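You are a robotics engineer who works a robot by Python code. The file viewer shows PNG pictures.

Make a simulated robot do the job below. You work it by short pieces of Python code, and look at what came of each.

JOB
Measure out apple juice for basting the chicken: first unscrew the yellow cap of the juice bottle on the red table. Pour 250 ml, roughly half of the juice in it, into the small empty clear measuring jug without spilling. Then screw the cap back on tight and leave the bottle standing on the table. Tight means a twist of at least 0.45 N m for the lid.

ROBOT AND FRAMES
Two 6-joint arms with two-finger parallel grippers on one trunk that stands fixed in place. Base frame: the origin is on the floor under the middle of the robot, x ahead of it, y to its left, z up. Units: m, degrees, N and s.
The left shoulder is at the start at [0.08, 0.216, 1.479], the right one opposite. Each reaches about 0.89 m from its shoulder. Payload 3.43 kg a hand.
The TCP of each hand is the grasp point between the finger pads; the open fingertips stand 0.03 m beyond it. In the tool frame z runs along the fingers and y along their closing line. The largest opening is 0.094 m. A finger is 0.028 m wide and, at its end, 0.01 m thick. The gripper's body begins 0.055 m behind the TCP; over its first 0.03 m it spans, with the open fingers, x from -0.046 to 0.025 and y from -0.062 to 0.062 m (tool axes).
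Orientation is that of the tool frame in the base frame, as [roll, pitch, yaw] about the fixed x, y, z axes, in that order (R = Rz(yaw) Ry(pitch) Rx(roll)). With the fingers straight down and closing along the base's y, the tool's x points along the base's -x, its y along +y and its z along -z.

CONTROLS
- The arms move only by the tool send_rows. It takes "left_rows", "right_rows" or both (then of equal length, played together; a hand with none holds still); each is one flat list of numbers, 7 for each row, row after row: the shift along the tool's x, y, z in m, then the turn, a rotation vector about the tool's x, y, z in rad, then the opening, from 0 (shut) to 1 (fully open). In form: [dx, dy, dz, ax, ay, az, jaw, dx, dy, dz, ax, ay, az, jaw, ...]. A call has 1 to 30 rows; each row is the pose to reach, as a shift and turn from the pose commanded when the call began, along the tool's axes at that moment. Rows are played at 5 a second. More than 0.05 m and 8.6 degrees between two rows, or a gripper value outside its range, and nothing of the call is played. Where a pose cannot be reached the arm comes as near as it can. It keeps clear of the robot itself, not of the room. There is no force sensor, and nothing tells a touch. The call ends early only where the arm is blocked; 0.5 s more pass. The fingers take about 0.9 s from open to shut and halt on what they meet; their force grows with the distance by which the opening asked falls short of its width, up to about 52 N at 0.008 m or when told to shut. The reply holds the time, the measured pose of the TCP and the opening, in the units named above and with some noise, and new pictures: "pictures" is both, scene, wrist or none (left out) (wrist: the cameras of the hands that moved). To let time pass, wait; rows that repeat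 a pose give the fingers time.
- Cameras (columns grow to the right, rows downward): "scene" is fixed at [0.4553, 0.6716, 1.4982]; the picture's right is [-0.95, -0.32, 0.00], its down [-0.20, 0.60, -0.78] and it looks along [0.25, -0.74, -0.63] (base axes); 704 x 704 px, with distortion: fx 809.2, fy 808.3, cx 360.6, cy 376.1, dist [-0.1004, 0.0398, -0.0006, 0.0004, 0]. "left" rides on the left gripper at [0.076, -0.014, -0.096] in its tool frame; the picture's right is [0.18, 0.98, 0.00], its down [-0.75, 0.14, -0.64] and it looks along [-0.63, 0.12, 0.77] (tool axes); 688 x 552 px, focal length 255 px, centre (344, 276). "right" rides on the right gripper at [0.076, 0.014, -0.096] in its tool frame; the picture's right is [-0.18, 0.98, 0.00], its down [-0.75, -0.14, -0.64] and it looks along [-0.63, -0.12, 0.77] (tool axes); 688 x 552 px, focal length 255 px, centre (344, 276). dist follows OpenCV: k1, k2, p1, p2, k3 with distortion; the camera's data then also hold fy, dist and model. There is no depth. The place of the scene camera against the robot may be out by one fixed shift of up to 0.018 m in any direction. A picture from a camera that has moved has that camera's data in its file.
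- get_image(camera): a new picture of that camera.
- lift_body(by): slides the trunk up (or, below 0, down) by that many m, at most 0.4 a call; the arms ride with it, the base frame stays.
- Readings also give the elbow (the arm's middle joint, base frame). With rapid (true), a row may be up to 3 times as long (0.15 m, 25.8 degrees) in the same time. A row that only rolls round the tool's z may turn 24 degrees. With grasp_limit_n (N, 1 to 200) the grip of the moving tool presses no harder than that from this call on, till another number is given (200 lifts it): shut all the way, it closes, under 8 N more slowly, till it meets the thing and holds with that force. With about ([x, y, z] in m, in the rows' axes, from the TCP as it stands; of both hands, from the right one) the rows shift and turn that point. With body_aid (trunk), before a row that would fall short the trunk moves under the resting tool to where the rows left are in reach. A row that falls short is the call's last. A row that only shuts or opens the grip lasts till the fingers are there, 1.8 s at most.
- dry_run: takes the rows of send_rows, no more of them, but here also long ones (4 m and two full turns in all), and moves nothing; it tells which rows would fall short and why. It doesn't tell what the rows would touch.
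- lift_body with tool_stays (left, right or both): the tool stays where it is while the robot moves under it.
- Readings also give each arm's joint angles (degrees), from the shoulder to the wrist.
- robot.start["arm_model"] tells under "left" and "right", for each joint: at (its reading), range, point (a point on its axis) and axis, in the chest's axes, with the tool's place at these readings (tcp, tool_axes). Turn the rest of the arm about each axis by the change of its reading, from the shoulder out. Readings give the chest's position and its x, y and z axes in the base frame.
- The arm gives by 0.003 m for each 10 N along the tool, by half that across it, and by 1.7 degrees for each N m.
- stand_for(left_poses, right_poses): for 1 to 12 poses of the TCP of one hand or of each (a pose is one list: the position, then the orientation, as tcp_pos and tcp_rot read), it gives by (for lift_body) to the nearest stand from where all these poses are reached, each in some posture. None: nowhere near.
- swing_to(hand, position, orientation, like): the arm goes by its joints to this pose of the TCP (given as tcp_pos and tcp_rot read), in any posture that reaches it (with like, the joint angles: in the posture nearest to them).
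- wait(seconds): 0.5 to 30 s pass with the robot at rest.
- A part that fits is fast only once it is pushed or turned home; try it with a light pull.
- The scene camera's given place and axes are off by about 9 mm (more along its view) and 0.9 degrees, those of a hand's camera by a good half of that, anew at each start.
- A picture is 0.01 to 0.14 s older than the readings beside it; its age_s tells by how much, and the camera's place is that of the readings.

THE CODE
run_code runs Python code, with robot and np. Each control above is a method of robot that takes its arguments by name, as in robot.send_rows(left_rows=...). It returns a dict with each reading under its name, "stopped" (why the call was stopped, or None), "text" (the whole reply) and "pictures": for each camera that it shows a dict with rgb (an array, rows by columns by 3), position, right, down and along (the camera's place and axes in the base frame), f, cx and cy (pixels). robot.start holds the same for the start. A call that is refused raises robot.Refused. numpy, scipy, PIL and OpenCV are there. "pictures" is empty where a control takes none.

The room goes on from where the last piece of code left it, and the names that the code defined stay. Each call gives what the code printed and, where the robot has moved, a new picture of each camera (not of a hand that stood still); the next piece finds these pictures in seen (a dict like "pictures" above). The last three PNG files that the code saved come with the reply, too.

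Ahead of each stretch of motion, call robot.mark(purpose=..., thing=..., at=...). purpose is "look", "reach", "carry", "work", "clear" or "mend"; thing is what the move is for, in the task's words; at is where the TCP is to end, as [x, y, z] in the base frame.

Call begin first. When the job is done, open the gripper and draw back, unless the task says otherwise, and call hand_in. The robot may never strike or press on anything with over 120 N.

Request:
begin()

```text
The code runs in /workdir/runs/start0.
clock: 0.0
left_tcp_pos: [0.6819, 0.2154, 1.1544]
left_tcp_rot: [179.9, -0.1, -180.0]
left_gripper_width: 0.094
left_joint angles: [0.0, 48.5, 0.0, 64.9, 0.0, -113.4, 0.0]
left_elbow: [0.3741, 0.2171, 1.2667]
right_tcp_pos: [0.6273, -0.062, 1.1174]
right_tcp_rot: [179.9, 0.1, 180.0]
right_gripper_width: 0.0942
right_joint angles: [-15.7, 40.3, 0.0, 73.7, 0.0, -114.0, 15.7]
right_elbow: [0.3323, -0.1421, 1.2292]
trunk travel left (down, up): [-0.811, 0.029]
chest position: [0.0003, -0.0006, 1.4782]
chest axes: [[1.0, 0.0, -0.0003], [0.0, 1.0, 0.0], [0.0003, 0.0, 1.0]]
at 0 s; pictures: scene, right, left
```

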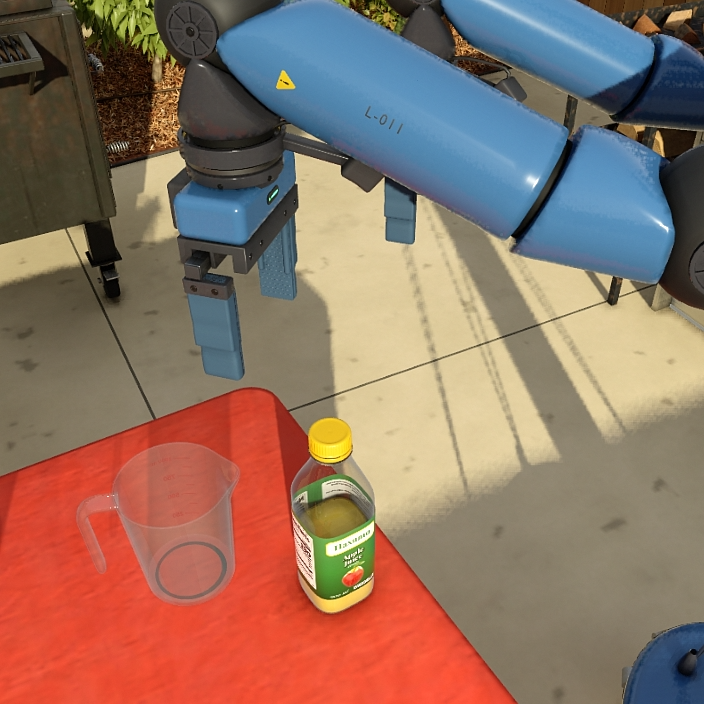

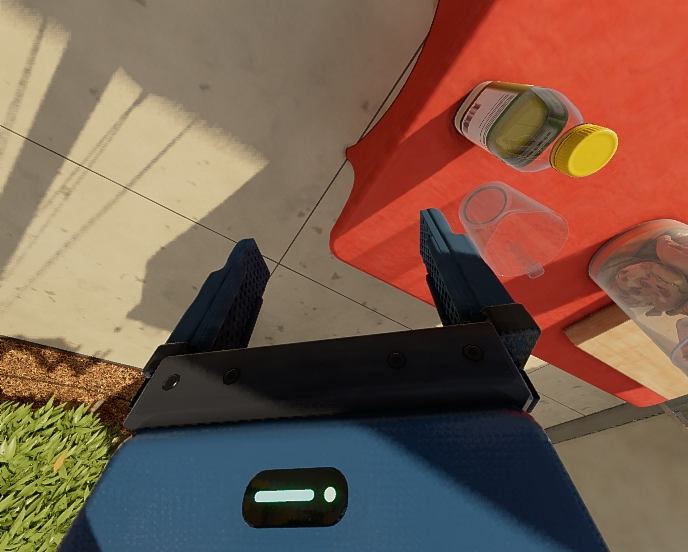

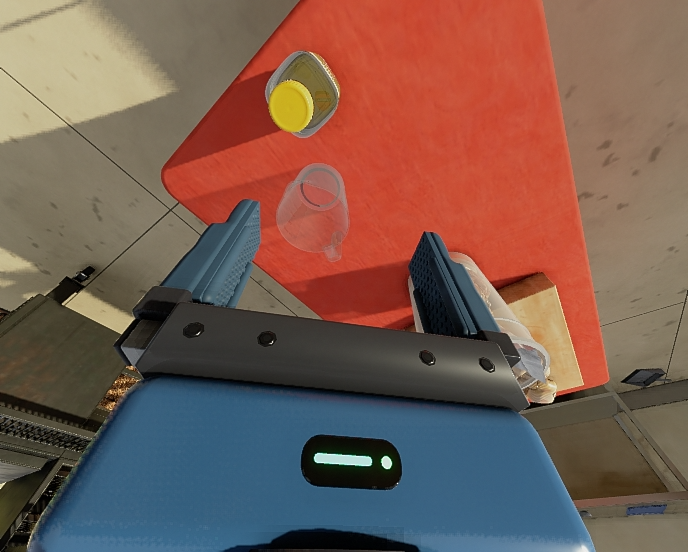

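```python
s=robot.start
print(s.keys())
for k,v in s.items():
    if k not in('pictures',): print(k,v)
for c,p in s['pictures'].items():
    print(c,{k:v for k,v in p.items() if k!='rgb'})
from PIL import Image
import cv2
P0=s['pictures']
def crop(p,box,sc,name):
    im=Image.fromarray(p['rgb'] if isinstance(p,dict) else p).crop(box)
    im=im.resize((im.width*sc,im.height*sc),Image.BICUBIC); im.save(name)
crop(P0['scene'],(60,400,400,640),4,'a.png')
crop(P0['right'],(430,60,650,300),5,'b.png')
crop(P0['left'],(230,30,390,280),5,'c.png')
```

```text
dict_keys(['stopped', 'text', 'clock', 'left_tcp_pos', 'left_tcp_rot', 'left_gripper_width', 'left_joint angles', 'left_elbow', 'right_tcp_pos', 'right_tcp_rot', 'right_gripper_width', 'right_joint angles', 'right_elbow', 'trunk travel left (down, up)', 'chest position', 'chest axes', 'pictures', 'arm_model'])
stopped None
text clock: 0.0
left_tcp_pos: [0.6819, 0.2154, 1.1544]
left_tcp_rot: [179.9, -0.1, -180.0]
left_gripper_width: 0.094
left_joint angles: [0.0, 48.5, 0.0, 64.9, 0.0, -113.4, 0.0]
left_elbow: [0.3741, 0.2171, 1.2667]
right_tcp_pos: [0.6273, -0.062, 1.1174]
right_tcp_rot: [179.9, 0.1, 180.0]
right_gripper_width: 0.0942
right_joint angles: [-15.7, 40.3, 0.0, 73.7, 0.0, -114.0, 15.7]
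right_elbow: [0.3323, -0.1421, 1.2292]
trunk travel left (down, up): [-0.811, 0.029]
chest position: [0.0003, -0.0006, 1.4782]
chest axes: [[1.0, 0.0, -0.0003], [0.0, 1.0, 0.0], [0.0003, 0.0, 1.0]]
clock 0.0
left_tcp_pos [0.6819, 0.2154, 1.1544]
left_tcp_rot [179.9, -0.1, -180.0]
left_gripper_width 0.094
left_joint angles [0.0, 48.5, 0.0, 64.9, 0.0, -113.4, 0.0]
left_elbow [0.3741, 0.2171, 1.2667]
right_tcp_pos [0.6273, -0.062, 1.1174]
right_tcp_rot [179.9, 0.1, 180.0]
right_gripper_width 0.0942
right_joint angles [-15.7, 40.3, 0.0, 73.7, 0.0, -114.0, 15.7]
right_elbow [0.3323, -0.1421, 1.2292]
trunk travel left (down, up) [-0.811, 0.029]
chest position [0.0003, -0.0006, 1.4782]
chest axes [[1.0, 0.0, -0.0003], [0.0, 1.0, 0.0], [0.0003, 0.0, 1.0]]
arm_model {'left': {'at': [0.01, 48.5, 0.0, 64.94, 0.01, -113.45, 0.03], 'range': [[-107.0, 107.0], [-66.0, 124.0], [0.0, 0.0], [2.0, 147.0], [-164.0, 164.0], [-115.0, 115.0], [-172.0, 172.0]], 'point': [[0.0795, 0.2156, 0.1021], [0.0795, 0.2156, 0.0002], [0.161, 0.2156, -0.0718], [0.3755, 0.2156, -0.2121], [0.4835, 0.2156, -0.2056], [0.6816, 0.2156, -0.1196], [0.6816, 0.2156, -0.1896]], 'axis': [[-0.0003, 0.0, 1.0], [0.0001, -1.0, 0.0], [0.0, 0.0, 0.0], [0.0001, -1.0, 0.0], [-0.9174, -0.0001, -0.398], [0.0, -1.0, 0.0002], [-0.0002, 0.0002, 1.0]], 'slides': [False, False, False, False, False, False, False], 'tcp': [0.6816, 0.2156, -0.3246], 'tool_axes': [[-1.0, -0.0005, -0.0002], [-0.0005, 1.0, -0.0002], [0.0002, -0.0002, -1.0]]}, 'right': {'at': [-15.74, 40.3, 0.0, 73.72, -0.01, -114.02, 15.72], 'range': [[-107.0, 107.0], [-66.0, 124.0], [0.0, 0.0], [2.0, 147.0], [-164.0, 164.0], [-115.0, 115.0], [-172.0, 172.0]], 'point': [[0.0795, -0.2157, 0.1021], [0.0795, -0.2157, 0.0002], [0.1472, -0.1966, -0.0827], [0.3324, -0.1444, -0.2522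], [0.4362, -0.1151, -0.2446], [0.626, -0.0616, -0.1567], [0.626, -0.0616, -0.2267]], 'axis': [[0.0003, 0.0, -1.0], [0.2714, -0.9625, 0.0001], [0.0, 0.0, 0.0], [0.2714, -0.9625, 0.0001], [0.879, 0.2478, 0.4073], [0.2713, -0.9625, 0.0003], [0.0004, -0.0002, -1.0]], 'slides': [False, False, False, False, False, False, False], 'tcp': [0.6261, -0.0617, -0.3617], 'tool_axes': [[-1.0, -0.0003, -0.0004], [-0.0003, 1.0, -0.0002], [0.0004, -0.0002, -1.0]]}}
scene {'position': array([0.4553, 0.6716, 1.4982]), 'right': array([-0.948 , -0.3183,  0.    ]), 'down': array([-0.2009,  0.5986, -0.7755]), 'along': array([ 0.2468, -0.7351, -0.6314]), 'f': 809.2, 'cx': 360.6, 'cy': 376.1, 'fy': 808.3, 'dist': array([-0.1004,  0.0398, -0.0006,  0.0004,  0.    ]), 'model': 'radial', 'age_s': 0.121}
right {'position': array([ 0.5498, -0.0466,  1.2126]), 'right': array([ 1.838e-01,  9.830e-01, -7.000e-04]), 'down': array([ 0.754 , -0.1405,  0.6416]), 'along': array([ 0.6306, -0.1184, -0.767 ]), 'f': 255.2, 'cx': 344.0, 'cy': 276.0, 'age_s': 0.098}
left {'position': array([0.6067, 0.2017, 1.2494]), 'right': array([-1.850e-01,  9.827e-01, -4.000e-04]), 'down': array([0.7533, 0.1421, 0.6421]), 'along': array([ 0.6311,  0.1184, -0.7666]), 'f': 255.2, 'cx': 344.0, 'cy': 276.0, 'age_s': 0.107}
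at 0 s; pictures: a.png, b.png, c.png
```

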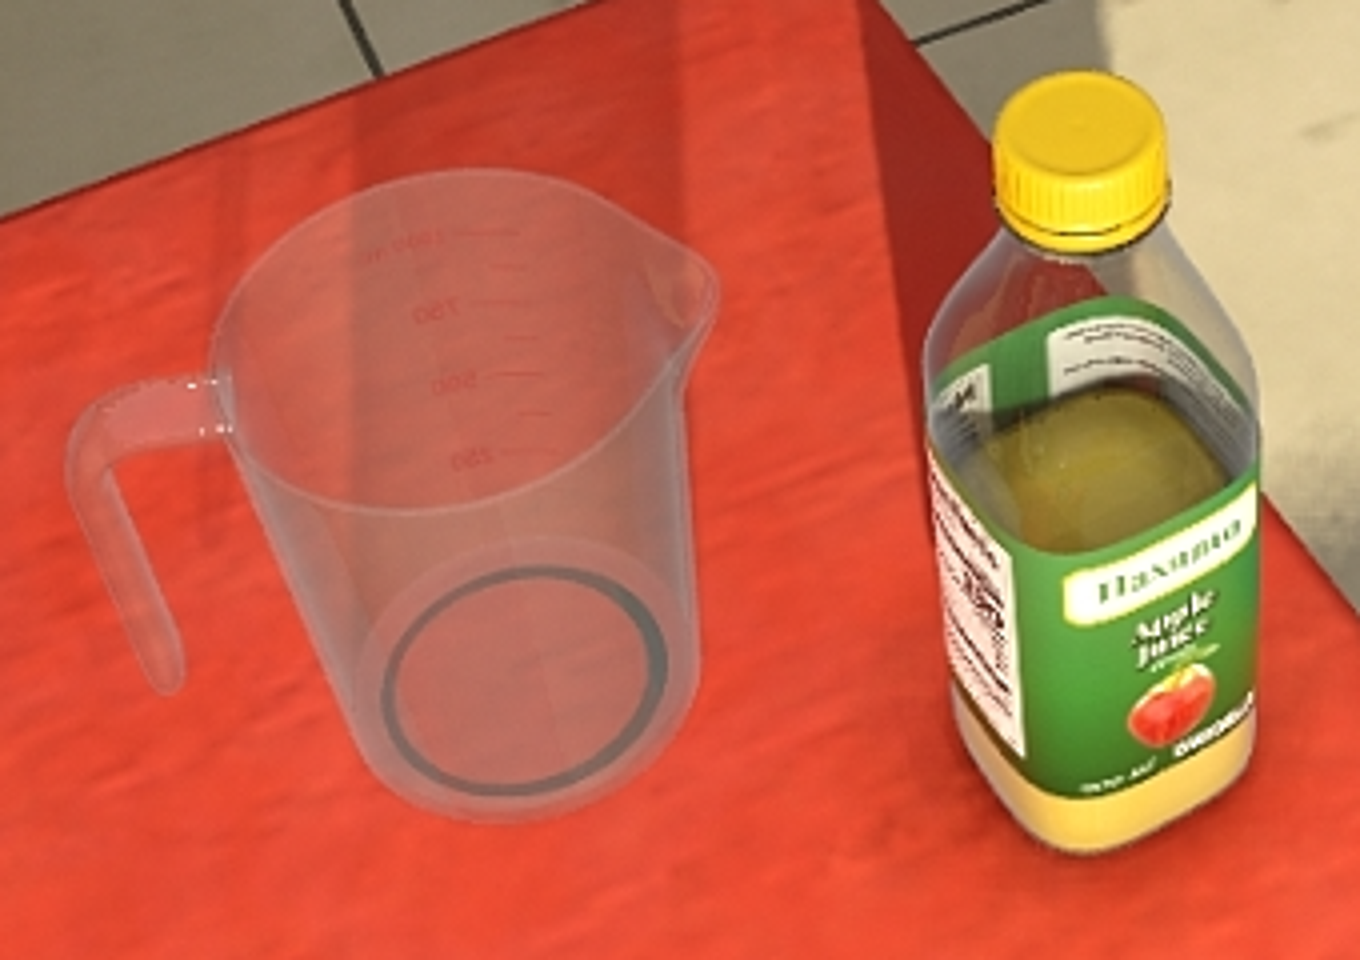

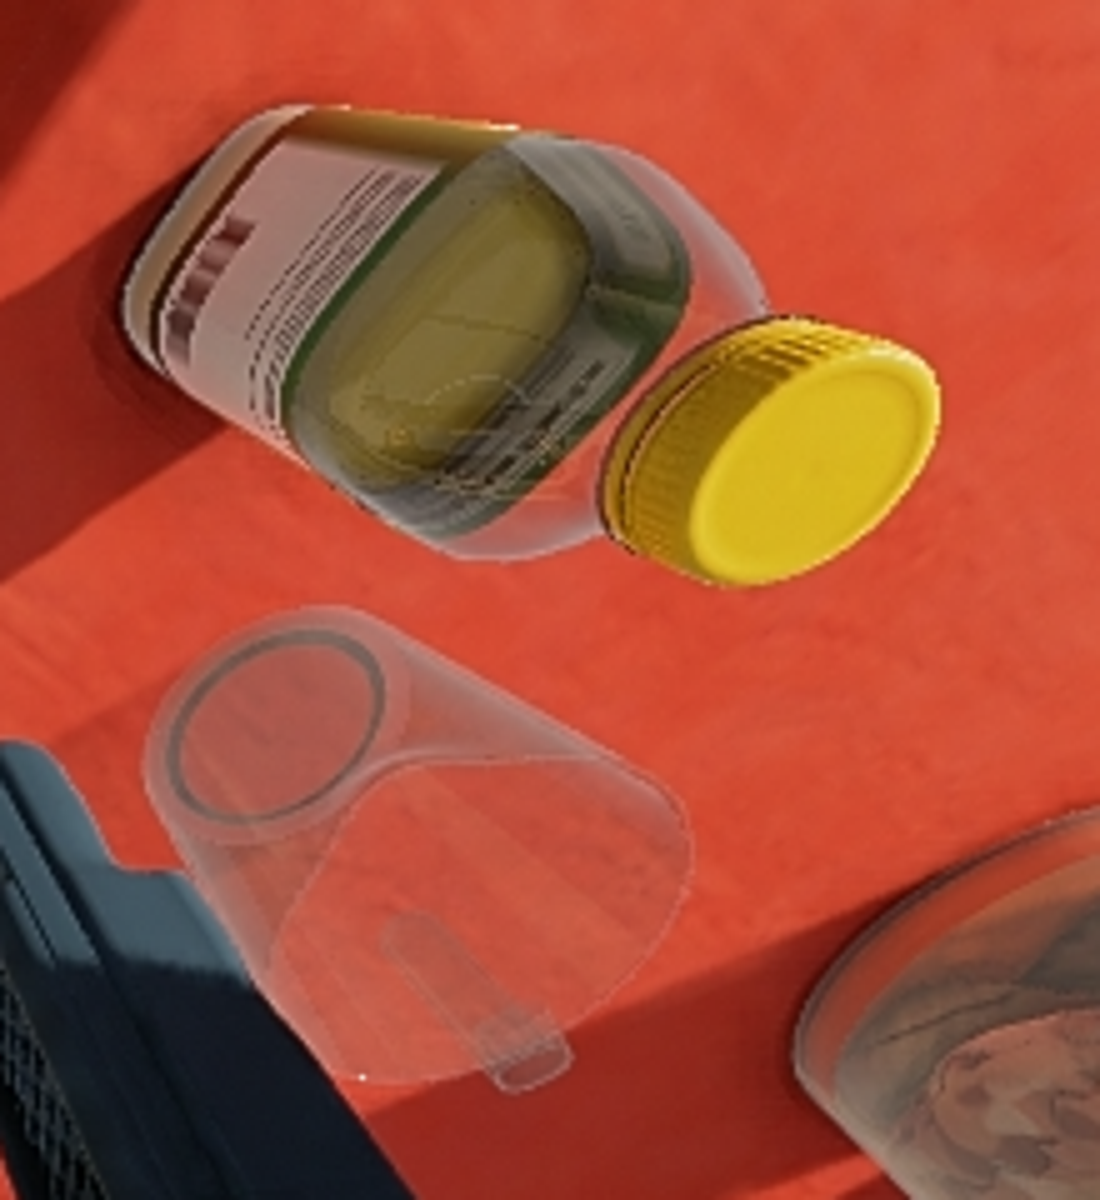

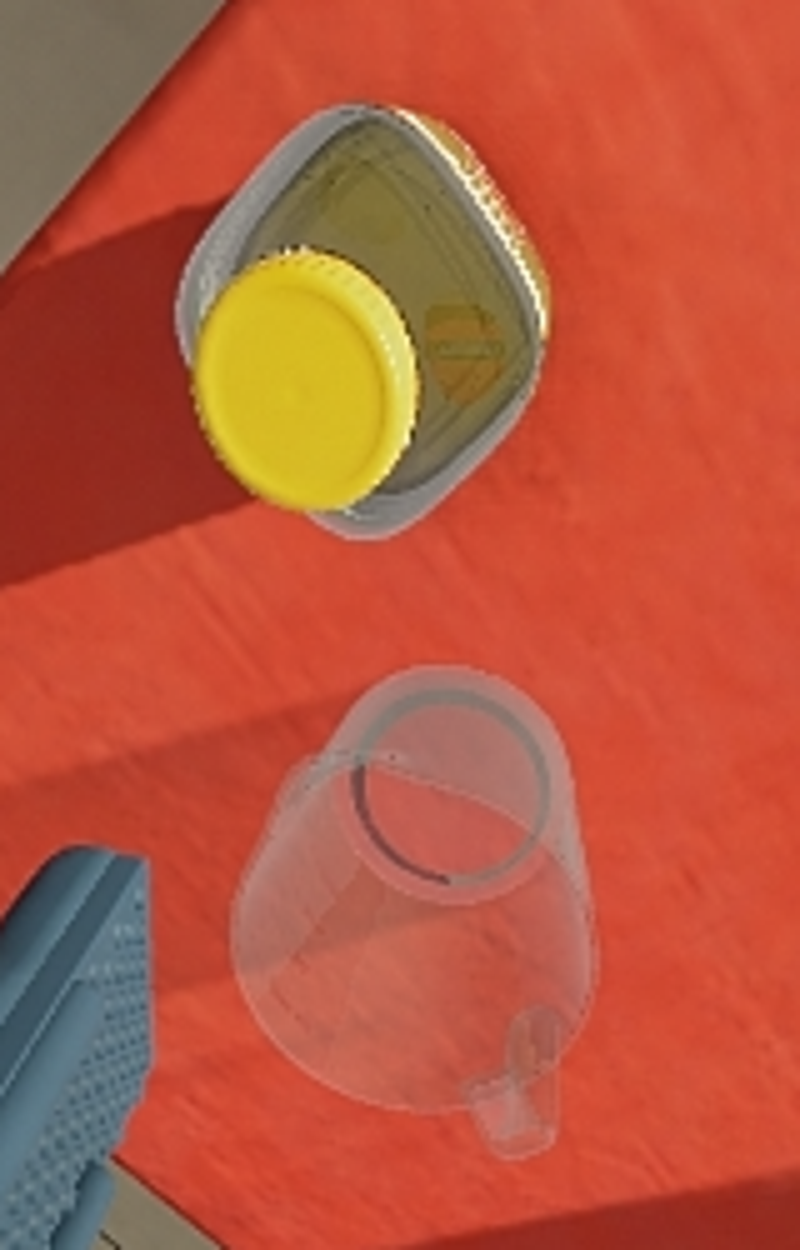

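```python
from scipy.spatial.transform import Rotation as Rot
from scipy.optimize import least_squares
np.set_printoptions(precision=4,suppress=True,linewidth=150)
def camR(p): 
    M=np.array([p['right'],p['down'],p['along']]).T
    u,_,vt=np.linalg.svd(M); return u@vt
def proj(p,X):
    X=np.atleast_2d(X); q=(X-p['position'])@camR(p)
    x=q[:,0]/q[:,2]; y=q[:,1]/q[:,2]
    if 'dist' in p:
        k1,k2,p1,p2,k3=p['dist']; r2=x*x+y*y; d=1+k1*r2+k2*r2*r2+k3*r2**3
        x,y=x*d+2*p1*x*y+p2*(r2+2*x*x), y*d+p1*(r2+2*y*y)+2*p2*x*y
    return np.c_[p['cx']+p['f']*x,p['cy']+p.get('fy',p['f'])*y]
def ray(p,uv):
    K=np.array([[p['f'],0,p['cx']],[0,p.get('fy',p['f']),p['cy']],[0,0,1.]])
    xy=cv2.undistortPoints(np.array([[uv]],float),K,np.array(p.get('dist',np.zeros(5)),float))[0,0]
    d=camR(p)@np.r_[xy,1]; return d/np.linalg.norm(d)
def tri(obs):
    A=np.zeros((3,3));b=np.zeros(3)
    for p,uv in obs:
        d=ray(p,uv);M=np.eye(3)-np.outer(d,d);A+=M;b+=M@p['position']
    X=np.linalg.solve(A,b)
    return X,[np.round(proj(p,X)[0]-uv,1) for p,uv in obs]
def onz(p,uv,z):
    d=ray(p,uv); return p['position']+d*(z-p['position'][2])/d[2]
S,Rr,L=P0['scene'],P0['right'],P0['left']
cs=lambda x,y:(60+x/4,400+y/4); cr=lambda x,y:(430+x/5,60+y/5); cl=lambda x,y:(230+x/5,30+y/5)
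o=[(S,cs(1080,125)),(Rr,cr(815,468)),(L,cl(293,388))]
print('cap',tri(o),tri(o[1:]))
o=[(S,cs(525,680)),(Rr,cr(277,724)),(L,cl(452,786))]
print('jug bottom',tri(o),tri(o[1:]))
o=[(S,(255,389)),(Rr,(332,252)),(L,(163,177))]
print('table corner',tri(o),tri(o[1:]))
o=[(S,cs(716,280)),(Rr,cr(400,765)),(L,cl(330,752))]
print('spout',tri(o),tri(o[1:]))
```

```text
cap (array([0.6515, 0.1561, 0.9769]), [array([7.2, 4.9]), array([2.9, 3.4]), array([-3. ,  5.8])]) (array([0.6488, 0.1572, 0.9714]), [array([ 0.9, -1.9]), array([-0.5,  1.7])])
jug bottom (array([0.8146, 0.1891, 0.7373]), [array([7.3, 4.4]), array([0.8, 1. ]), array([-1.1,  3.8])]) (array([0.811 , 0.1894, 0.7332]), [array([ 0.4, -1.5]), array([-0.6,  1.4])])
table corner (array([ 0.868 , -0.13  ,  0.7341]), [array([11.9,  7.5]), array([ 1.7, -0.4]), array([-2.4, 10.2])]) (array([ 0.8581, -0.1298,  0.7308]), [array([ 1. , -4.9]), array([-2.6,  4.9])])
spout (array([0.7537, 0.1541, 0.8852]), [array([8.3, 7.3]), array([2.5, 2.4]), array([-3.4,  5.1])]) (array([0.7524, 0.1563, 0.8748]), [array([ 0.6, -2.1]), array([-0.8,  1.9])])
at 0 s; pictures: none, as the robot has not moved
```

```python
def avg(cam,n=8):
    ps=[robot.get_image(camera=cam)['pictures'][cam] for _ in range(n)]
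    p=dict(ps[-1]); p['rgbf']=np.mean([q['rgb'].astype(np.float32) for q in ps],0); p['rgb']=np.clip(p['rgbf']+.5,0,255).astype(np.uint8)
    for k in('position','right','down','along'): p[k]=np.mean([q[k] for q in ps],0)
    p['sd']=np.std([q['rgb'].astype(np.float32) for q in ps],0).mean()
    return p
r=robot.get_image(camera='scene'); print(r.keys(), r['text'])
A0={c:avg(c) for c in('scene','left','right')}
for c in A0: print(c,A0[c]['sd'],A0[c]['position'])
crop(A0['scene'],(275,405,395,625),6,'a.png')
crop(A0['scene'],(70,430,250,615),7,'b.png')
crop(A0['left'],(255,40,355,145),10,'c.png')
for uv in [(300,0),(200,125),(543,0),(607,385),(330,318)]: print(onz(L,uv,0.735))
for uv in [(518,704),(380,530),(0,476),(200,403)]: print(onz(S,uv,0.735))
```

```text
dict_keys(['stopped', 'text', 'taken', 'pictures']) taken
scene 0.770906 [0.4553 0.6716 1.4982]
left 3.883607 [0.6067 0.2017 1.2494]
right 4.531208 [ 0.5498 -0.0466  1.2126]
[0.5533 0.1296 0.735 ]
[ 0.7367 -0.0317  0.735 ]
[0.4913 0.459  0.735 ]
[1.4023 1.4458 0.735 ]
[1.2023 0.2701 0.735 ]
[0.4358 0.2305 0.735 ]
[0.637  0.0565 0.735 ]
[1.1386 0.1332 0.735 ]
[ 0.9535 -0.085   0.735 ]
at 0 s; pictures: a.png, b.png, c.png
```

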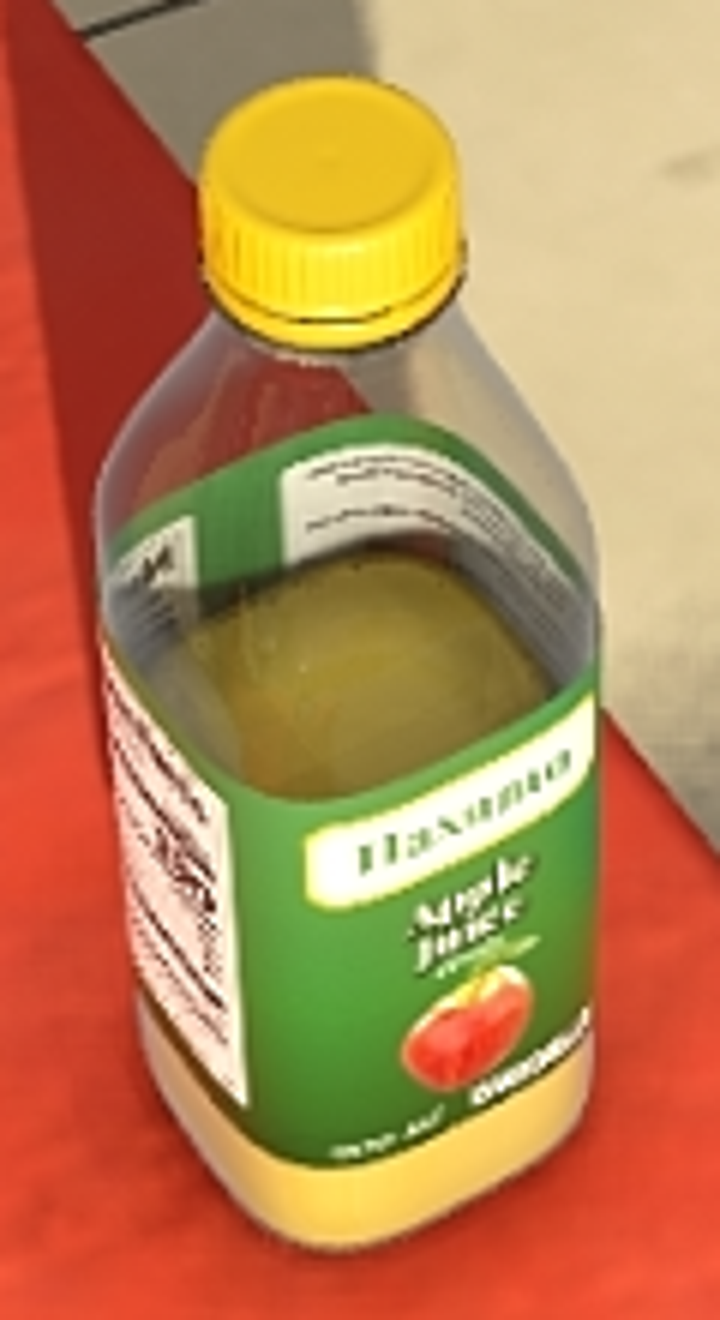

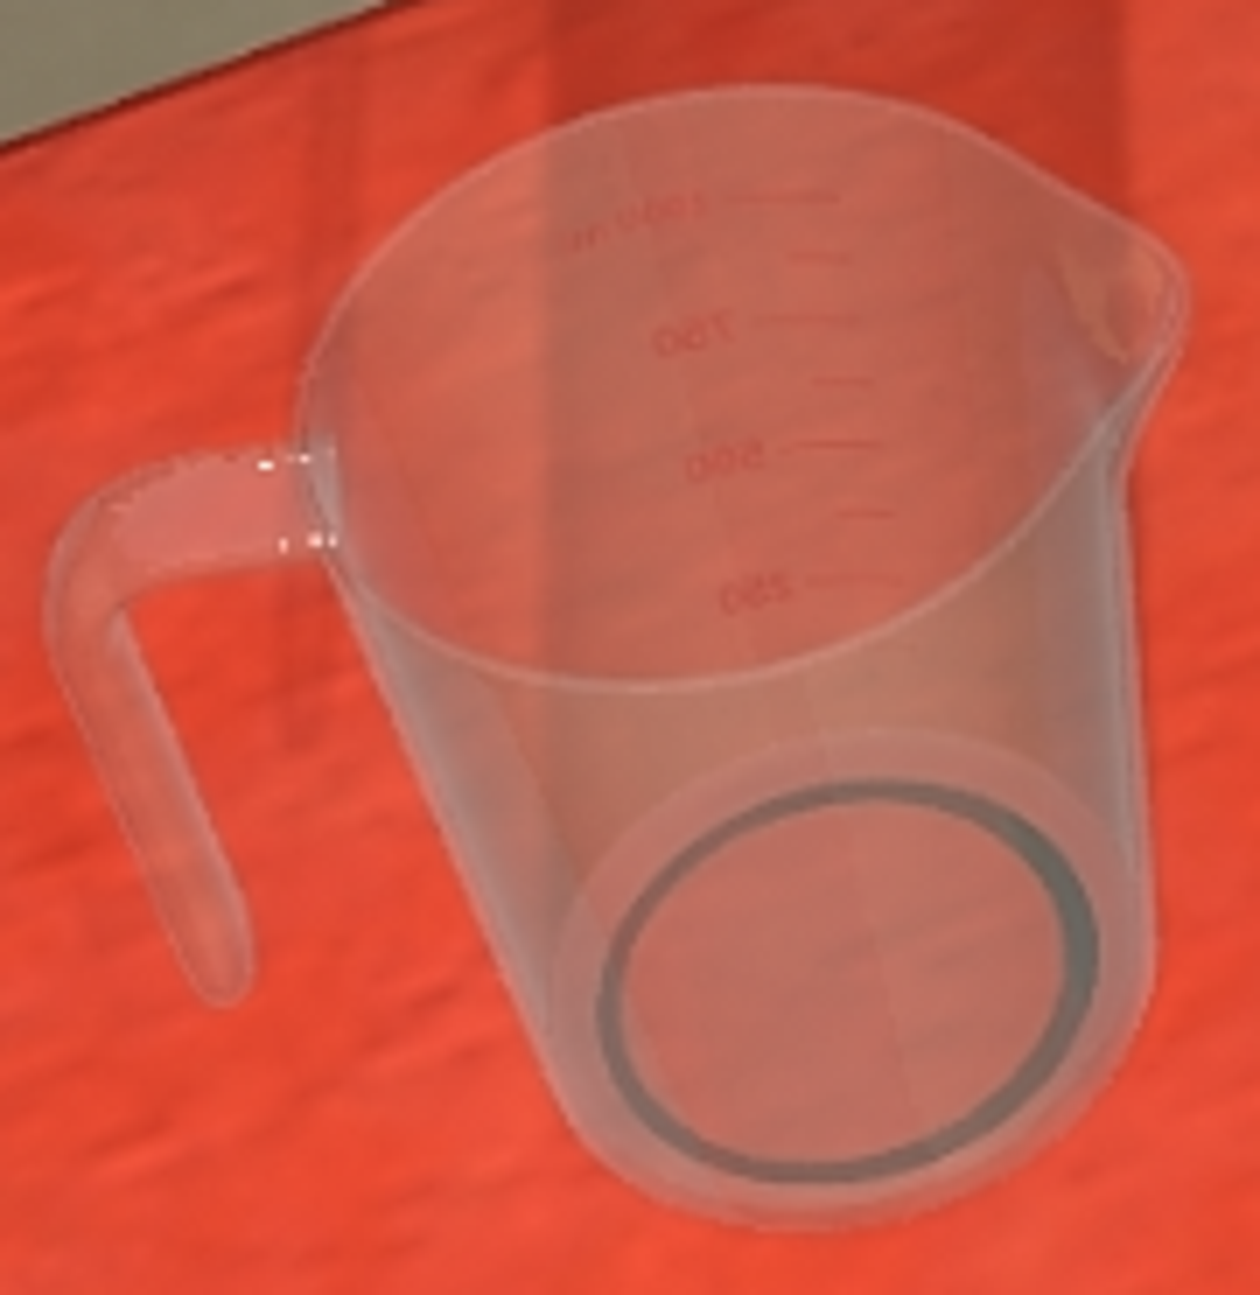

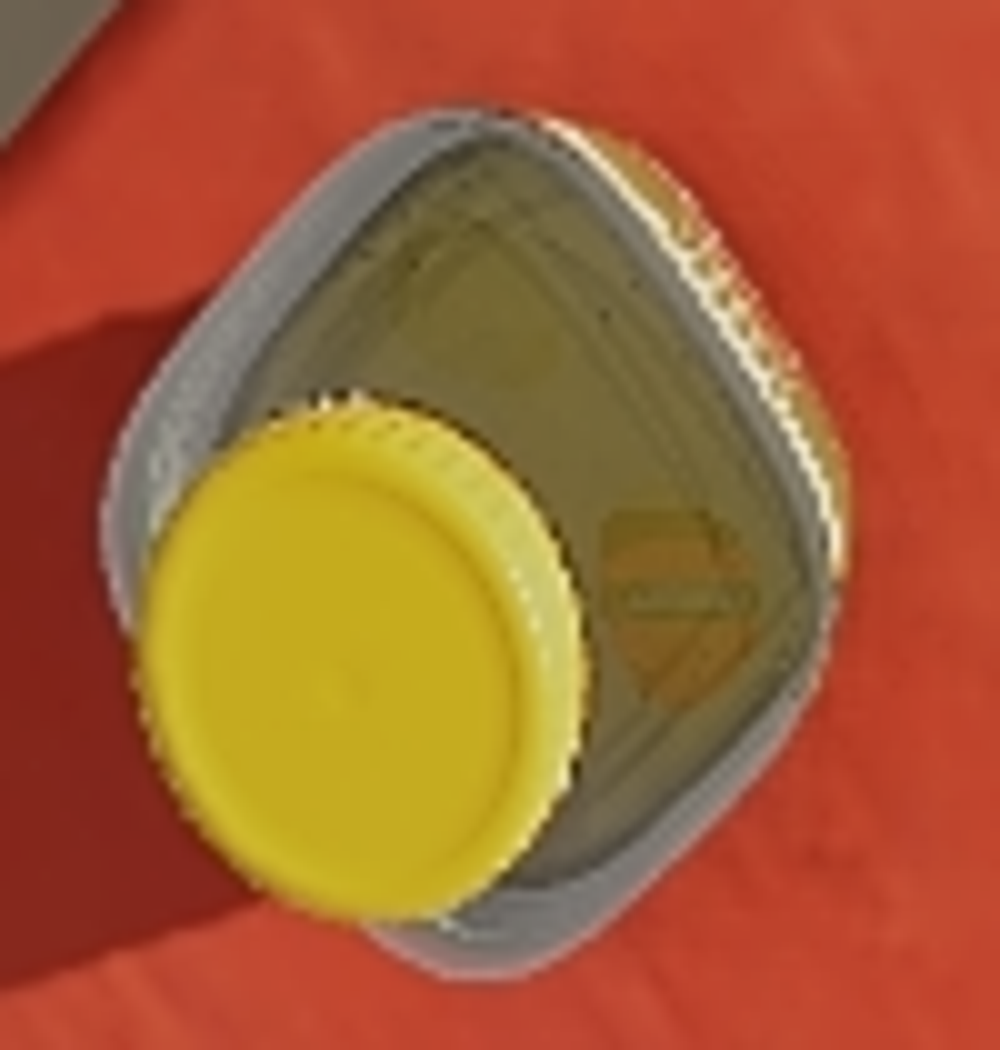

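```python
S,Rr,L=A0['scene'],A0['right'],A0['left']
c6=lambda pts:[(275+x/6,405+y/6) for x,y in pts]
labtop=c6([(105,635),(150,705),(200,762),(250,795),(310,802),(380,787),(450,755),(520,720),(570,688),(598,655),(112,545),(150,515),(220,475),(300,435),(370,415),(430,425),(490,465),(540,520),(580,580)])
def se_res(xy,c,yaw,a,b,n):
    q=(np.array(xy)[:,:2]-c)@np.array([[np.cos(yaw),-np.sin(yaw)],[np.sin(yaw),np.cos(yaw)]])
    rr=((np.abs(q[:,0])/a)**n+(np.abs(q[:,1])/b)**n)**(1/n)
    return (rr-1)*np.linalg.norm(q,axis=1)/rr
for z in(0.87,0.88,0.89):
    xy=[onz(S,uv,z) for uv in labtop]
    f=least_squares(lambda v:se_res(xy,v[:2],v[2],v[3],v[4],v[5])*1000,[.65,.16,.85,.037,.037,4])
    print(z,f.x,np.degrees(f.x[2]),np.std(f.fun))
print('cap by scene',[onz(S,c6([(330,158)])[0],z) for z in(.965,.975,.985)])
sil=[(255+x/10,40+y/10) for x,y in [(100,520),(130,420),(200,310),(300,195),(400,120),(470,105),(830,620),(790,730),(700,830),(600,930),(490,982),(400,950),(125,630),(700,270),(800,440)]]
for z in(0.88,0.895):
    xy=[onz(L,uv,z) for uv in sil]
    f=least_squares(lambda v:se_res(xy,v[:2],v[2],v[3],v[4],v[5])*1000,[.65,.16,.85,.037,.037,4])
    print(z,f.x,np.degrees(f.x[2]),np.std(f.fun))
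print(onz(L,(289.7,108.3),.972))
# arm model
AM=robot.start['arm_model']
def fk(h,q,chest_z=1.4782,full=False):
    m=AM[h]; T=np.eye(4); pts=[]
    for i in range(7):
        p=np.array(m['point'][i]); pts.append(T[:3,:3]@p+T[:3,3]+[0,0,chest_z])
        ax=np.array(m['axis'][i])
        if np.linalg.norm(ax)<.5: continue
        Rm=Rot.from_rotvec(ax/np.linalg.norm(ax)*np.radians(q[i]-m['at'][i])).as_matrix()
        Ti=np.eye(4);Ti[:3,:3]=Rm;Ti[:3,3]=p-Rm@p;T=T@Ti
    pos=T[:3,:3]@np.array(m['tcp'])+T[:3,3]+[0,0,chest_z]; Rm=T[:3,:3]@np.array(m['tool_axes']).T
    return (pos,Rm,np.array(pts)) if full else (pos,Rm)
def ik(h,pos,Rm,q0,chest_z):
    idx=[0,1,3,4,5,6]; rg=np.array(AM[h]['range'])[idx]
    def res(v):
        q=np.zeros(7);q[idx]=v;p,Rq=fk(h,q,chest_z)
        return np.r_[(p-pos)*1000,Rot.from_matrix(Rq@Rm.T).as_rotvec()*200]
    f=least_squares(res,np.clip(np.array(q0,float)[idx],rg[:,0]+.01,rg[:,1]-.01),bounds=(rg[:,0],rg[:,1]))
    q=np.zeros(7);q[idx]=f.x;return np.round(q,1),round(float(np.linalg.norm(f.fun)),1)
def Rdown(yaw): return Rot.from_euler('xyz',[180,0,180+yaw],degrees=True).as_matrix()
def Rside(az,pitch): return Rot.from_euler('z',az,degrees=True).as_matrix()@Rot.from_euler('y',-(90-pitch),degrees=True).as_matrix()@Rdown(0)
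print(Rside(0,0))
for cz in(1.40,1.37,1.35,1.33,1.31,1.29):
    print(cz,'L',ik('left',np.array([.65,.157,.962]),Rdown(0),AM['left']['at'],cz),ik('left',np.array([.65,.157,1.0]),Rdown(0),AM['left']['at'],cz))
    for p in(0,10,20):
        print('   R',p,ik('right',np.array([.65,.157,.85]),Rside(48,p),[-25,20,0,30,30,40,-30],cz))
```

```text
0.87 [0.6609 0.15   0.906  0.0388 0.038  3.5487] 51.91110388805158 0.6053737018900354
0.88 [0.6577 0.1583 0.906  0.0382 0.0374 3.5487] 51.91111488262213 0.5957370621550212
0.89 [0.6544 0.1666 0.906  0.0376 0.0368 3.5487] 51.911102722760226 0.5861004226305095
cap by scene [array([0.6648, 0.1402, 0.965 ]), array([0.6609, 0.1501, 0.975 ]), array([0.657 , 0.1601, 0.985 ])]
0.88 [0.6478 0.1586 0.8674 0.037  0.0395 3.0018] 49.69782256525655 0.45146620660298176
0.895 [0.6461 0.1604 0.8674 0.0355 0.0379 3.0018] 49.69783527730729 0.43313379431998245
[0.6476 0.1587 0.972 ]
[[-0. -0.  1.]
 [ 0.  1.  0.]
 [-1.  0. -0.]]
1.4 L (array([  -5.9,   38.6,    0. ,   62.9,   -0. , -101.5,    5.9]), 0.0) (array([  -5.9,   39.6,    0. ,   67.9,   -0. , -107.5,    5.9]), 0.0)
   R 0 (array([-27.8,  36.7,   0. ,  12.5, -30.2,  38.1,  22.4]), 40.0)
   R 10 (array([-27.7,  38.3,   0. ,  12.5, -38. ,  31.1,  29.1]), 21.8)
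   R 20 (array([-27.7,  40.3,   0. ,  12.5, -51.9,  23.8,  41.9]), 6.7)
1.37 L (array([  -5.9,   39.3,    0. ,   67. ,   -0. , -106.3,    5.9]), 0.0) (array([  -5.9,   40.9,    0. ,   71.1,   -0. , -112. ,    5.9]), 0.0)
   R 0 (array([-27.5,  37.9,   0. ,  12.5, -30.9,  40.1,  23.3]), 22.3)
   R 10 (array([-27.2,  39.5,   0. ,  12.5, -39.3,  33.1,  30.4]), 3.8)
   R 20 (array([-27.5,  31.6,   0. ,  34.9, -83.4,  19.4,  75.7]), 0.0)
1.35 L (array([  -5.9,   40.1,    0. ,   69.3,   -0. , -109.3,    5.9]), 0.0) (array([  -5.9,   41.9,    0. ,   72.9,   -0. , -114.8,    5.9]), 0.0)
   R 0 (array([-27.2,  38.6,   0. ,  12.5, -31.4,  41.4,  23.9]), 10.7)
   R 10 (array([-27.1,  31.7,   0. ,  31.6, -53.7,  25.9,  47. ]), 0.0)
   R 20 (array([-27.5,  28.4,   0. ,  44.4,  78.5, -19.7, -85.1]), 0.0)
1.33 L (array([  -5.9,   41. ,    0. ,   71.3,   -0. , -112.3,    5.9]), 0.0) (array([  -5.9,   42.9,    0. ,   73.7,   -0. , -115. ,    5.9]), 10.4)
   R 0 (array([-27. ,  37.1,   0. ,  17.6, -33.7,  40.4,  26.9]), 0.0)
   R 10 (array([-27.1,  27.9,   0. ,  42.4, -67.4,  22.4,  62. ]), 0.0)
   R 20 (array([-27.5,  26.5,   0. ,  51.5,  65.3, -21.3, -71. ]), 0.0)
1.31 L (array([  -5.9,   42. ,    0. ,   73. ,   -0. , -115. ,    5.9]), 0.3) (array([  -5.9,   43.9,    0. ,   74.5,   -0. , -115. ,    5.9]), 21.3)
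   R 0 (array([-27. ,  29.6,   0. ,  36.2, -43.2,  31.6,  38.7]), 0.0)
   R 10 (array([-27.1,  25.6,   0. ,  50.1, -80.6,  20.9,  76.2]), 0.0)
   R 20 (array([-27.5,  25.1,   0. ,  57.4,  55.7, -23.5, -60.6]), 0.0)
1.29 L (array([  -5.9,   43. ,    0. ,   73.8,   -0. , -115. ,    5.9]), 11.5) (array([  -5.9,   44.9,    0. ,   75.2,   -0. , -115. ,    5.9]), 31.9)
   R 0 (array([-27. ,  26.6,   0. ,  45.6, -51.4,  27.3,  48.1]), 0.0)
   R 10 (array([-27.1,  24.1,   0. ,  56.3, -93.1,  20.6,  89.5]), 0.0)
   R 20 (array([-27.5,  24.3,   0. ,  62.5,  48.5, -26.1, -52.7]), 0.0)
at 0 s; pictures: none, as the robot has not moved
```

```python
Rz=lambda a:Rot.from_euler('z',a,degrees=True).as_matrix()
B=np.array([.648,.158]); J=np.array([.811,.189]); ZT=.735; ZG=.85; PITCH=10
def pour_pose(az,tilt,lip,mouth_h=.120,lip_r=.016):
    a=np.array([np.cos(np.radians(az)),np.sin(np.radians(az)),0]); d=np.array([-a[1],a[0],0])
    Rt=Rot.from_rotvec(-a*np.radians(tilt)).as_matrix()
    return np.array(lip)-Rt@(np.array([0,0,mouth_h])+lip_r*d), Rt@Rside(az,PITCH)
for cz in(1.27,1.24,1.21,1.18):
  for az in(-10,0,10,20):
    d=np.array([-np.sin(np.radians(az)),np.cos(np.radians(az))])
    out=[]
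    for tilt in(45,70,95):
        p,Rm=pour_pose(az,tilt,[*(J-.02*d),.91])
        out.append(ik('right',p,Rm,[-25,30,0,40,60,30,-100],cz))
    print(cz,az,*[f'{q[[0,1,3,4,5,6]]} {e}' for q,e in out])
Rg=Rside(50.5,PITCH); pg=np.r_[B,ZG]
for back in(.10,.12,.14):
    q1,e=ik('right',pg-back*Rg[:,2],Rg,[-25,20,0,50,-60,30,60],1.355); print(back,q1,e)
    q0=np.array(robot.start['right_joint angles'])
    for t in np.linspace(0,1,9):
        p,Rm=fk('right',q0+(q1-q0)*t,1.355); tips=[p+Rm@[0,y,.03] for y in(-.055,.055)]
        print('  ',p,[round(np.linalg.norm(k[:2]-B),3) for k in tips])
from PIL import ImageDraw
def pose_of(r,h): return np.array(r[h+'_tcp_pos']),Rot.from_euler('xyz',r[h+'_tcp_rot'],degrees=True).as_matrix()
def overlay(p,box,sc,name,pts=(),lines=()):
    im=Image.fromarray(p['rgb']).crop(box); im=im.resize((im.width*sc,im.height*sc),Image.BICUBIC); dr=ImageDraw.Draw(im)
    for X in pts:
        u=(proj(p,X)[0]-box[:2])*sc; dr.ellipse([u[0]-2,u[1]-2,u[0]+2,u[1]+2],fill=(255,0,255))
    for Ls in lines:
        u=(proj(p,Ls)-box[:2])*sc; dr.line([tuple(k) for k in u],fill=(0,255,255),width=1)
    im.save(name)
for h,n in(('left','a.png'),('right','b.png')):
    p,Rm=pose_of(robot.start,h)
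    overlay(A0[h],(130,180,560,400),3,n,lines=[[p+Rm@np.array(v) for v in[(.014,y,-.03),(.014,y,.03),(-.014,y,.03),(-.014,y,-.03)]] for y in(-.047,.047)])
```

```text
1.27 -10 [ -32.4   51.4   12.5   78.8   42.6 -108.5] 49.2 [ -32.3   53.1   12.5   76.4   49.1 -132.9] 27.5 [ -32.9   55.6   12.5   73.7   53.8 -157.9] 13.9
1.27 0 [ -29.1   51.3   12.5   69.4   32.8 -103.6] 45.9 [ -28.7   53.    12.5   67.1   38.4 -127.5] 24.8 [ -29.3   55.4   12.5   64.6   43.  -151.8] 10.0
1.27 10 [-25.8  51.6  12.5  55.8  23.  -94.3] 48.8 [ -25.    53.4   12.5   53.8   27.5 -117.9] 28.8 [ -25.6   55.6   12.5   51.6   31.9 -141.6] 12.8
1.27 20 [-22.9  52.3  12.5  32.4  14.9 -74.8] 58.0 [-21.8  54.2  12.5  32.   18.2 -99.5] 39.9 [ -22.2   56.5   12.5   30.8   22.1 -123.5] 22.8
1.24 -10 [ -32.8   53.2   12.5   80.1   44.6 -110.6] 36.4 [ -32.7   55.1   12.5   77.7   51.  -135.1] 15.8 [ -33.2   57.7   12.5   74.9   55.4 -160.2] 3.3
1.24 0 [ -29.5   53.    12.5   71.2   34.3 -106. ] 32.3 [ -29.1   54.9   12.5   68.9   39.9 -129.9] 12.4 [ -29.7   60.9    5.    62.8   45.8 -149.3] 0.0
1.24 10 [-26.1  53.3  12.5  58.1  23.9 -96.9] 34.5 [ -25.4   55.2   12.5   56.1   28.4 -120.6] 15.7 [ -26.    57.6   12.5   53.8   32.7 -144.2] 0.9
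1.24 20 [-23.   53.9  12.5  34.6  15.  -77.2] 43.4 [ -21.9   56.    12.5   34.2   18.3 -101.9] 26.4 [ -22.3   58.3   12.5   32.8   22.1 -125.7] 10.6
1.21 -10 [ -33.2   55.2   12.5   81.4   46.6 -112.8] 24.4 [ -33.    57.1   12.5   79.    52.9 -137.5] 4.9 [ -33.5   64.8    2.    72.8   58.  -156.4] 4.2
1.21 0 [ -29.9   54.9   12.5   73.2   35.9 -108.5] 19.5 [ -29.5   56.9   12.5   70.8   41.5 -132.6] 0.7 [ -29.7   50.    32.9   79.4   40.8 -172. ] 3.3
1.21 10 [-26.5  55.1  12.5  60.7  24.8 -99.9] 21.0 [ -25.7   57.1   12.5   58.6   29.3 -123.6] 3.3 [ -26.    49.8   33.8   75.5   26.9 -169.1] 0.0
1.21 20 [-23.2  55.7  12.5  37.4  15.  -80.1] 29.6 [ -22.1   57.8   12.5   36.8   18.3 -104.7] 13.7 [ -22.5   57.6   18.2   40.3   19.5 -133.7] 0.0
1.18 -10 [ -33.6   57.2   12.5   82.9   48.5 -115.2] 13.2 [ -33.2   51.8   28.6   87.    52.6 -150.9] 0.0 [ -33.7   67.1    2.    74.3   59.3 -159. ] 13.1
1.18 0 [ -30.4   56.9   12.5   75.3   37.5 -111.3] 7.6 [ -29.5   48.9   34.3   87.1   38.9 -153.8] 0.0 [ -29.9   51.7   33.    78.8   41.9 -172. ] 14.1
1.18 10 [ -26.8   57.    12.5   63.7   25.7 -103.2] 8.4 [ -25.8   50.4   31.5   80.8   25.5 -148.5] 0.0 [ -26.    50.4   36.5   77.7   27.  -172. ] 8.9
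1.18 20 [-23.3  57.5  12.5  40.8  14.9 -83.7] 16.5 [ -22.3   59.7   12.5   40.1   18.2 -108.2] 1.9 [ -22.5   52.3   34.4   72.    13.1 -166.6] 0.0
0.1 [-20.6  10.1   0.   67.9 -89.2  29.4  83.3] 0.0
   [ 0.6262 -0.062   0.9932] [np.float64(0.276), np.float64(0.166)]
   [ 0.6698 -0.084   0.9615] [np.float64(0.3), np.float64(0.196)]
   [ 0.7066 -0.1045  0.9486] [np.float64(0.327), np.float64(0.235)]
   [ 0.7328 -0.1121  0.9503] [np.float64(0.342), np.float64(0.258)]
   [ 0.745  -0.0995  0.9577] [np.float64(0.336), np.float64(0.25)]
   [ 0.7395 -0.0654  0.9601] [np.float64(0.304), np.float64(0.209)]
   [ 0.7124 -0.0157  0.948 ] [np.float64(0.245), np.float64(0.139)]
   [0.661  0.0382 0.9164] [np.float64(0.165), np.float64(0.058)]
   [0.5852 0.0818 0.8671] [np.float64(0.088), np.float64(0.088)]
0.12 [-19.2   6.9   0.   72.7 -92.2  30.8  86.5] 0.0
   [ 0.6262 -0.062   0.9932] [np.float64(0.276), np.float64(0.166)]
   [ 0.6697 -0.0874  0.9614] [np.float64(0.303), np.float64(0.2)]
   [ 0.7057 -0.1112  0.9498] [np.float64(0.333), np.float64(0.242)]
   [ 0.7305 -0.1216  0.9537] [np.float64(0.351), np.float64(0.267)]
   [ 0.7406 -0.1107  0.9634] [np.float64(0.346), np.float64(0.259)]
   [ 0.7327 -0.0775  0.9672] [np.float64(0.312), np.float64(0.216)]
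   [ 0.7033 -0.0282  0.9552] [np.float64(0.252), np.float64(0.145)]
   [0.6499 0.0249 0.9223] [np.float64(0.174), np.float64(0.071)]
   [0.5725 0.067  0.8705] [np.float64(0.104), np.float64(0.105)]
0.14 [-17.6   3.9   0.   77.1 -94.5  32.5  88.9] 0.0
   [ 0.6262 -0.062   0.9932] [np.float64(0.276), np.float64(0.166)]
   [ 0.6697 -0.0906  0.9613] [np.float64(0.307), np.float64(0.203)]
   [ 0.705  -0.1178  0.9509] [np.float64(0.339), np.float64(0.249)]
   [ 0.7283 -0.1309  0.9567] [np.float64(0.359), np.float64(0.275)]
   [ 0.7364 -0.1219  0.9685] [np.float64(0.355), np.float64(0.267)]
   [ 0.7261 -0.0896  0.9737] [np.float64(0.321), np.float64(0.223)]
   [ 0.6944 -0.0409  0.9619] [np.float64(0.261), np.float64(0.152)]
   [0.6391 0.0114 0.9279] [np.float64(0.184), np.float64(0.085)]
   [0.5601 0.0519 0.8745] [np.float64(0.121), np.float64(0.122)]
at 0 s; pictures: a.png, b.png
```

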